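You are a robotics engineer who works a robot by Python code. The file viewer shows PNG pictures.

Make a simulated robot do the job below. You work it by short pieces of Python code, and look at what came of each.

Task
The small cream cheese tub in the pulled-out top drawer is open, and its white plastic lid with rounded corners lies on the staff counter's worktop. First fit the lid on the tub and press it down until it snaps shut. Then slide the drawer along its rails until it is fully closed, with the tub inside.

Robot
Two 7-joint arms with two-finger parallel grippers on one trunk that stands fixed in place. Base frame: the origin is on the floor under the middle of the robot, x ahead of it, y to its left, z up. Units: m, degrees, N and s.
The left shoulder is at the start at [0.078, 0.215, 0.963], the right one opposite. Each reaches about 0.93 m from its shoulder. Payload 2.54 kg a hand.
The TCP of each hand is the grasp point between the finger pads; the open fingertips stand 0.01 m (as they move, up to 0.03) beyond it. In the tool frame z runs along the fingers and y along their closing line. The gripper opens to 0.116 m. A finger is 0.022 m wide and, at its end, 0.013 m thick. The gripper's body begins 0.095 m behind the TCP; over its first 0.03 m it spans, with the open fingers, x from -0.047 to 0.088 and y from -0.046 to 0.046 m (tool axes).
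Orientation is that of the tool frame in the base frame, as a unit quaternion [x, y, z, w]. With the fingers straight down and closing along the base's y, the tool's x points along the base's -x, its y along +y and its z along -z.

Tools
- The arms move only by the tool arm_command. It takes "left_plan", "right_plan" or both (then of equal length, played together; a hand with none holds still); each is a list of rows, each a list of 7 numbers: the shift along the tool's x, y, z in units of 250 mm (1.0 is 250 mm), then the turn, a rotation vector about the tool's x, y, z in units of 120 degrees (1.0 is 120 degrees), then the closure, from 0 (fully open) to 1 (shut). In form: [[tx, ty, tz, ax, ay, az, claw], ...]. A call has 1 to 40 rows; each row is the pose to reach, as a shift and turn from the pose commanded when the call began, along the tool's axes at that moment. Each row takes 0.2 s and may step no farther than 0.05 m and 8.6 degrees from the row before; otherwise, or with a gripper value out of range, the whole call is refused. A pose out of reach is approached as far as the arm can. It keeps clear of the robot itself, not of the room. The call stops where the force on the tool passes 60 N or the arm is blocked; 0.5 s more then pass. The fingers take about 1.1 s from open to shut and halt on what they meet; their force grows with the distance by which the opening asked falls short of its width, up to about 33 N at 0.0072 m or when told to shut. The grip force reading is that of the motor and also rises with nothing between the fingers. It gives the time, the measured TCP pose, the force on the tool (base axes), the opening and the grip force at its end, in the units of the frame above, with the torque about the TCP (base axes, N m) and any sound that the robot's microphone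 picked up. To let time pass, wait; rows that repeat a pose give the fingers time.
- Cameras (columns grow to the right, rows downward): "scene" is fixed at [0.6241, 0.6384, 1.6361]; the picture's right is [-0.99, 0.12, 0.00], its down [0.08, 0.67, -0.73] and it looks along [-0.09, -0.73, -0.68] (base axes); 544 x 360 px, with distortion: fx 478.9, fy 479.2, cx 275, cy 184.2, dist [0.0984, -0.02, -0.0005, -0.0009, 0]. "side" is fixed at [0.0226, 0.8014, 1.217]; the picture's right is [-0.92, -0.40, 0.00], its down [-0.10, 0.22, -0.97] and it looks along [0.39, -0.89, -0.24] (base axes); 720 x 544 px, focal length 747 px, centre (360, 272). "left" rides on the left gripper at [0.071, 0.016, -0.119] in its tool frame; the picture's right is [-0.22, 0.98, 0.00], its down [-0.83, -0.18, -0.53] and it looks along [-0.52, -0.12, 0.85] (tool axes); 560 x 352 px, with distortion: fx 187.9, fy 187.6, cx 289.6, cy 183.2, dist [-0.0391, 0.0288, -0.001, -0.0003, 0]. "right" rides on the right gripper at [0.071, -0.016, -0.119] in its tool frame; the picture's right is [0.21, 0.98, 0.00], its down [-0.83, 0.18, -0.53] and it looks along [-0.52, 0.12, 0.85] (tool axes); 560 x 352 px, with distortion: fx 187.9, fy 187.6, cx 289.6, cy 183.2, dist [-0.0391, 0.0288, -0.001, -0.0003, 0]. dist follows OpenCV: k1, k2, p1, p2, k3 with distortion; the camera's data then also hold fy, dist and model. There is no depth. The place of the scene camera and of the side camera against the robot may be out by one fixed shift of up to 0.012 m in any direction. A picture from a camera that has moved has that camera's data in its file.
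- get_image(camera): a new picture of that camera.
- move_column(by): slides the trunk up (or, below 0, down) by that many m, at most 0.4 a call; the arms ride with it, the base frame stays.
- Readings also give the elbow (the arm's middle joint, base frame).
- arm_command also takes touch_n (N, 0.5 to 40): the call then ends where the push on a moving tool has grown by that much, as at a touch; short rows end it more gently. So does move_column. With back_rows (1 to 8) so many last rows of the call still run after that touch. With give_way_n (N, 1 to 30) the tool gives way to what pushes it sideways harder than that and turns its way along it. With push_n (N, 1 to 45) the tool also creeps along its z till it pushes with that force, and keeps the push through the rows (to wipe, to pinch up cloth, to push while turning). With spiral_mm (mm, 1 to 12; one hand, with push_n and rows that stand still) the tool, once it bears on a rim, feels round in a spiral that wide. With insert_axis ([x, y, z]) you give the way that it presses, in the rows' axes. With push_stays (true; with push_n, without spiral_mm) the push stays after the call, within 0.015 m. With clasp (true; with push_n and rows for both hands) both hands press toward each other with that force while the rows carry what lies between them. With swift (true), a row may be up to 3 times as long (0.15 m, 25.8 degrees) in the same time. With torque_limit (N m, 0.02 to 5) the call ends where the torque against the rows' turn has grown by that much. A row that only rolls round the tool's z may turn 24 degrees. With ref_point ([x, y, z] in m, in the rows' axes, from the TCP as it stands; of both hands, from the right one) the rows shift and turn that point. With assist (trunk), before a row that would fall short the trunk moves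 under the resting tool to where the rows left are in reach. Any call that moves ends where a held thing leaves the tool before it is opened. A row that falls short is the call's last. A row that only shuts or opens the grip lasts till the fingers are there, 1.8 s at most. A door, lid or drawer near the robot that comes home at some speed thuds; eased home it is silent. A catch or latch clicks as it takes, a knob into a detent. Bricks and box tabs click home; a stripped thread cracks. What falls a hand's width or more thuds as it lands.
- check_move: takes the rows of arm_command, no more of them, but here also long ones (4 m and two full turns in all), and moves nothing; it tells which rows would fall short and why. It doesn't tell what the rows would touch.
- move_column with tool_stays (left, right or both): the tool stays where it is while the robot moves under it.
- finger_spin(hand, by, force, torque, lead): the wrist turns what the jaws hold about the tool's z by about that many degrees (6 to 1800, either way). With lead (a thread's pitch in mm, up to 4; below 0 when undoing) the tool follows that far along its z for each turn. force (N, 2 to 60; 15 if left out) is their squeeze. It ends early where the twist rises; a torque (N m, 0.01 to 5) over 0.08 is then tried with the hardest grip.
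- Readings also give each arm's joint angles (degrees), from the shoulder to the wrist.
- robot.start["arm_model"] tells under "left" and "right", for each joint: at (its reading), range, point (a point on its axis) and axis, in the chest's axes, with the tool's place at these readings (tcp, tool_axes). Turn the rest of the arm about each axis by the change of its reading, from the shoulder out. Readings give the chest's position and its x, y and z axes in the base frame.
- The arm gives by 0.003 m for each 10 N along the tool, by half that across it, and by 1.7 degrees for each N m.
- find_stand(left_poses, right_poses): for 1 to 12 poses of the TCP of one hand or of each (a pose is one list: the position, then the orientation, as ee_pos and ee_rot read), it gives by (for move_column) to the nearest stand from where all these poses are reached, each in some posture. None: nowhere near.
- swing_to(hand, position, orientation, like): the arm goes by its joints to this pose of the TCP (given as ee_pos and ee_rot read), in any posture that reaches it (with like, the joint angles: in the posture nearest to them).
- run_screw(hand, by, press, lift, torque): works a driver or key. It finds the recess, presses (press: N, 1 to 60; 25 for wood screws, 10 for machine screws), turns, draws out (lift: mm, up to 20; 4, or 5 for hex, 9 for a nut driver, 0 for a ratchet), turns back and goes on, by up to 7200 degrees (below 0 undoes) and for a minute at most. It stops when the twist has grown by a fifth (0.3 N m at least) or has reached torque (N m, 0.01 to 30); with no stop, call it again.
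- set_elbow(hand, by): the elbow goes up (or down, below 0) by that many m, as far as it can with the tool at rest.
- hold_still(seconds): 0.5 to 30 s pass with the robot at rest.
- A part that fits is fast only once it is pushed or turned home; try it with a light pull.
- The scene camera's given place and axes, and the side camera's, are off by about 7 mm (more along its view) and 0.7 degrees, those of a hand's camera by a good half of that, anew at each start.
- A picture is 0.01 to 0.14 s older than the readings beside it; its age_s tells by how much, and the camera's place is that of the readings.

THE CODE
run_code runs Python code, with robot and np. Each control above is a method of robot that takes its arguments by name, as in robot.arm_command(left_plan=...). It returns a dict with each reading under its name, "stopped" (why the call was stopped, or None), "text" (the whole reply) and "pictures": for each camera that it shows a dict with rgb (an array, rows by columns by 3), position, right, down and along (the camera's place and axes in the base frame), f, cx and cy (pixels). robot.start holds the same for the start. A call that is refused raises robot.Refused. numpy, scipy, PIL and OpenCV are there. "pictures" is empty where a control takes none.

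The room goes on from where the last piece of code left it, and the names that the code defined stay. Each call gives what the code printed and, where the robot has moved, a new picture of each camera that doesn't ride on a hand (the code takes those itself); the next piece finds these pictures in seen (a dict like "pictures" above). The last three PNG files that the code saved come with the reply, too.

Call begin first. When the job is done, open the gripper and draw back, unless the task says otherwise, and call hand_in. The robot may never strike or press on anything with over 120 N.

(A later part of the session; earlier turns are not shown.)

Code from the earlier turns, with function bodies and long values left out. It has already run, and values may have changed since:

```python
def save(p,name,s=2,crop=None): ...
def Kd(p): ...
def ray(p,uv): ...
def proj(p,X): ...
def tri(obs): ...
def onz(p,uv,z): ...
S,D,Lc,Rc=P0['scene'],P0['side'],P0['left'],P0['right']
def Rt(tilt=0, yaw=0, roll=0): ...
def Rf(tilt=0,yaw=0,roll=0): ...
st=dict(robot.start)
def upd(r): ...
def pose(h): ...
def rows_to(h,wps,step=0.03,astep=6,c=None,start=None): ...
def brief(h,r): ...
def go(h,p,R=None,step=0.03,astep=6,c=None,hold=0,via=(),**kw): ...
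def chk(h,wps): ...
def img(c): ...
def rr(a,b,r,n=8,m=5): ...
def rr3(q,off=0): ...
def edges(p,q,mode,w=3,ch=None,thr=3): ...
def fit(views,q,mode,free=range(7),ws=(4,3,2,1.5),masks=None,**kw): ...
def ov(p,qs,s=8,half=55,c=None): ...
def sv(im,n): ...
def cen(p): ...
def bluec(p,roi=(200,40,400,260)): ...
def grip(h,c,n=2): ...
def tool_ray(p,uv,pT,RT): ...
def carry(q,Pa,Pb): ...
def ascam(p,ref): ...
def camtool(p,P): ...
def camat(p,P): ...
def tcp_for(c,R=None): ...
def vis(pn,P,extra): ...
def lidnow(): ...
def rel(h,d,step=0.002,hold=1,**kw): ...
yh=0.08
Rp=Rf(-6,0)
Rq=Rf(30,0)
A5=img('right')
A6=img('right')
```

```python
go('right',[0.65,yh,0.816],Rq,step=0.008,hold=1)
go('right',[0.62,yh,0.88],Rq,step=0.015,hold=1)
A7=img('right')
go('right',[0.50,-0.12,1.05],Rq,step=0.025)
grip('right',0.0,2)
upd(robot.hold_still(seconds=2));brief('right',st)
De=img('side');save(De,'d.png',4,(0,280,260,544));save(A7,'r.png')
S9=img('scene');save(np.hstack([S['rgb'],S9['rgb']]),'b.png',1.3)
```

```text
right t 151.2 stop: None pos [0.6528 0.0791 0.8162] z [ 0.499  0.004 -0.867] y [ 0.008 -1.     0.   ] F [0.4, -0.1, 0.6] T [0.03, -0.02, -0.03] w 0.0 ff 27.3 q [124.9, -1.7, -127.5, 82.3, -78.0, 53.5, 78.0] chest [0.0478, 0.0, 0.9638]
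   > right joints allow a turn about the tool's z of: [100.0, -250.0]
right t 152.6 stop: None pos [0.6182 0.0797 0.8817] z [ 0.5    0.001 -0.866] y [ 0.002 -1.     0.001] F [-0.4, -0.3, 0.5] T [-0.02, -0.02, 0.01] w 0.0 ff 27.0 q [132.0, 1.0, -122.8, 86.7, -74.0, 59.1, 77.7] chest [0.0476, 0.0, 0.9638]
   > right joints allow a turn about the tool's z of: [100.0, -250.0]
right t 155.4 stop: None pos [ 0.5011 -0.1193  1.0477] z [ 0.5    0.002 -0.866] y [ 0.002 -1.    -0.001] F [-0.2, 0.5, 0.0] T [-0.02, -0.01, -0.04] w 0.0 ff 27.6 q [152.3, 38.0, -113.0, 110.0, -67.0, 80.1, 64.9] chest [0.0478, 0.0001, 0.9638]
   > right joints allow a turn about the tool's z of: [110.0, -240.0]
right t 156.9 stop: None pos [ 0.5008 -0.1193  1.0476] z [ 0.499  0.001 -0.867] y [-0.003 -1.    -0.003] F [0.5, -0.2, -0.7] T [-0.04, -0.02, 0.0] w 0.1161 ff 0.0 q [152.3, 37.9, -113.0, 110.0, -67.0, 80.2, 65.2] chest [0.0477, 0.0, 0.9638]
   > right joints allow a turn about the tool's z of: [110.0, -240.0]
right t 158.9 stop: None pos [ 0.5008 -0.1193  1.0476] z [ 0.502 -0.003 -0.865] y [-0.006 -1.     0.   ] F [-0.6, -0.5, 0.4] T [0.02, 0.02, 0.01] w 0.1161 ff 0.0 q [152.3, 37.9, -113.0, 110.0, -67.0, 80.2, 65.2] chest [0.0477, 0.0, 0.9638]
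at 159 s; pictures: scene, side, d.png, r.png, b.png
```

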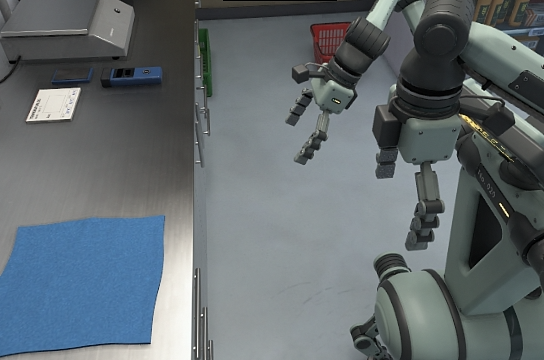

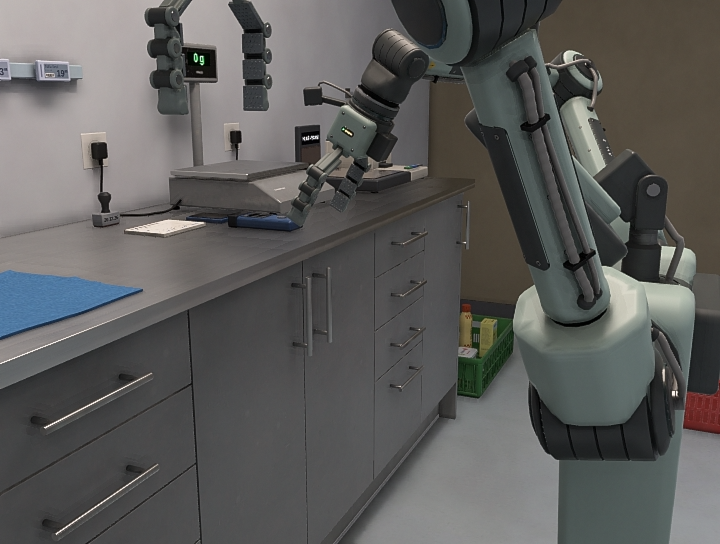

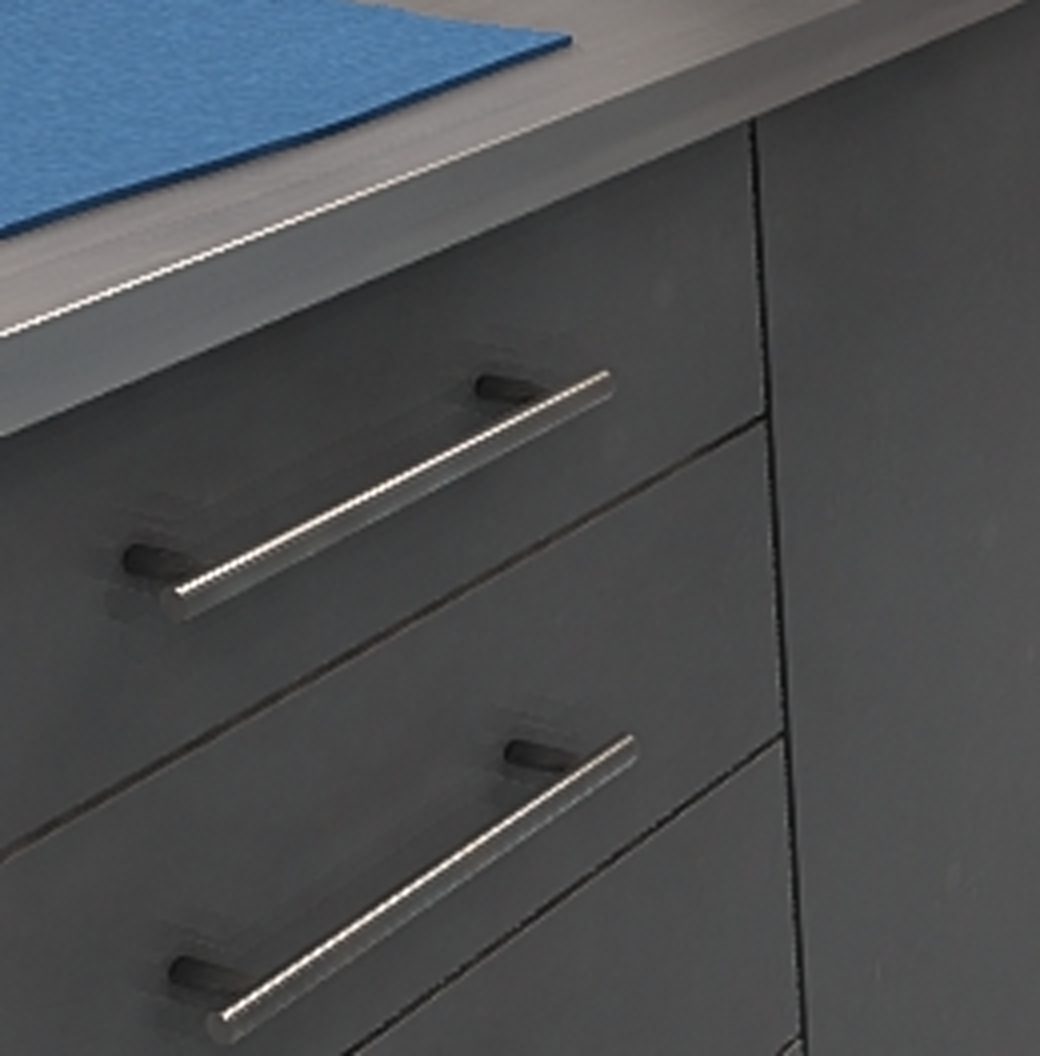

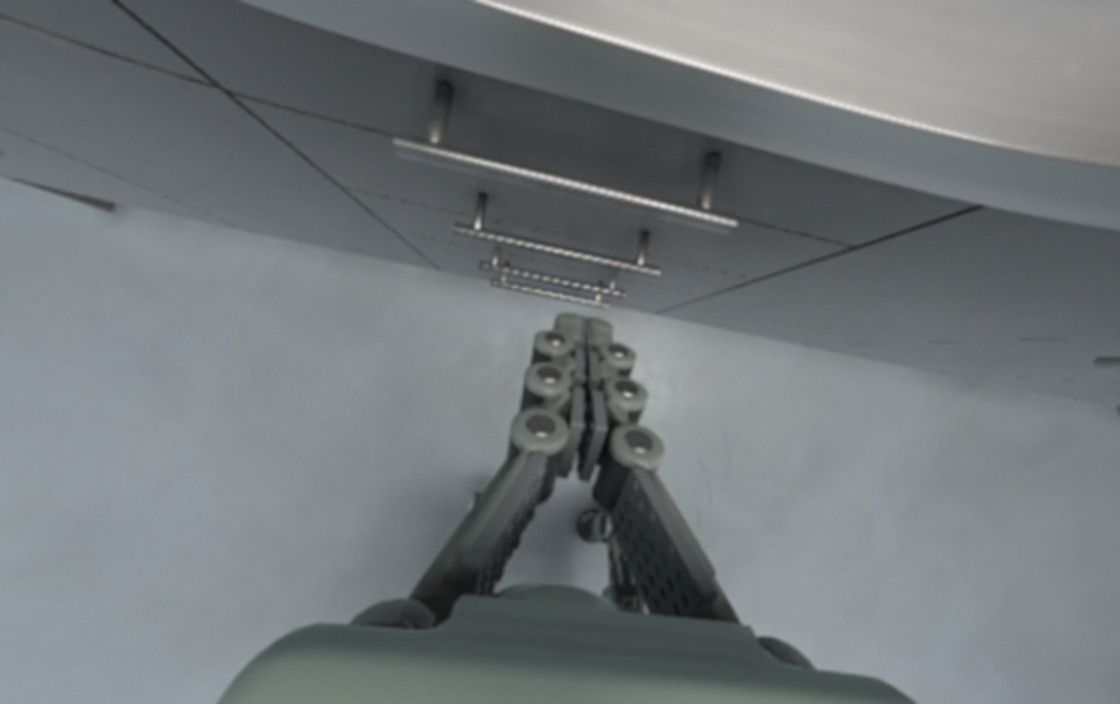

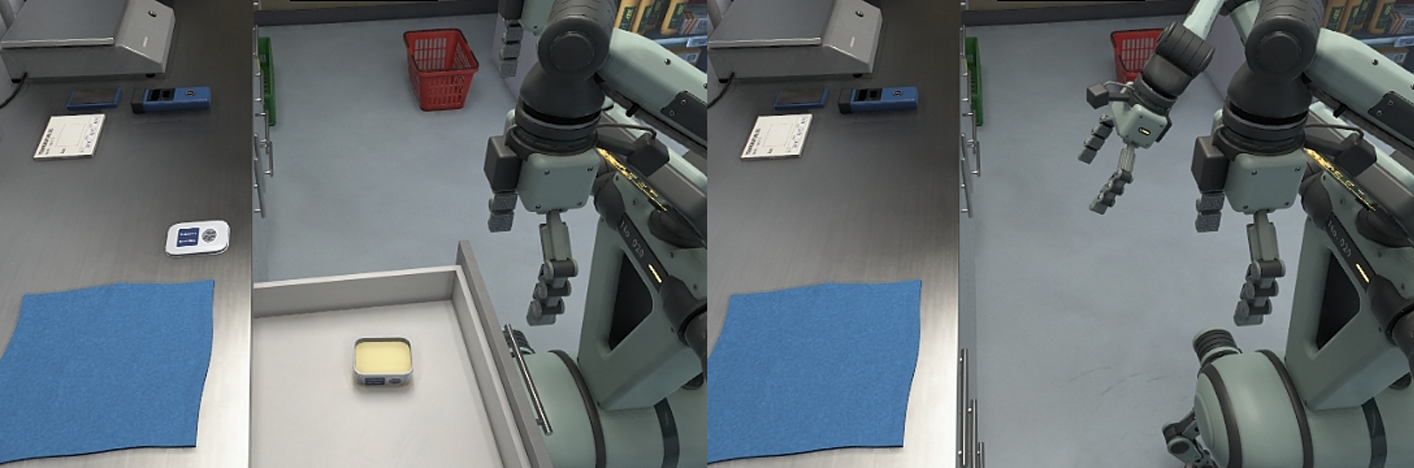

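Request:
hand_in()

```text
Handed in.
```

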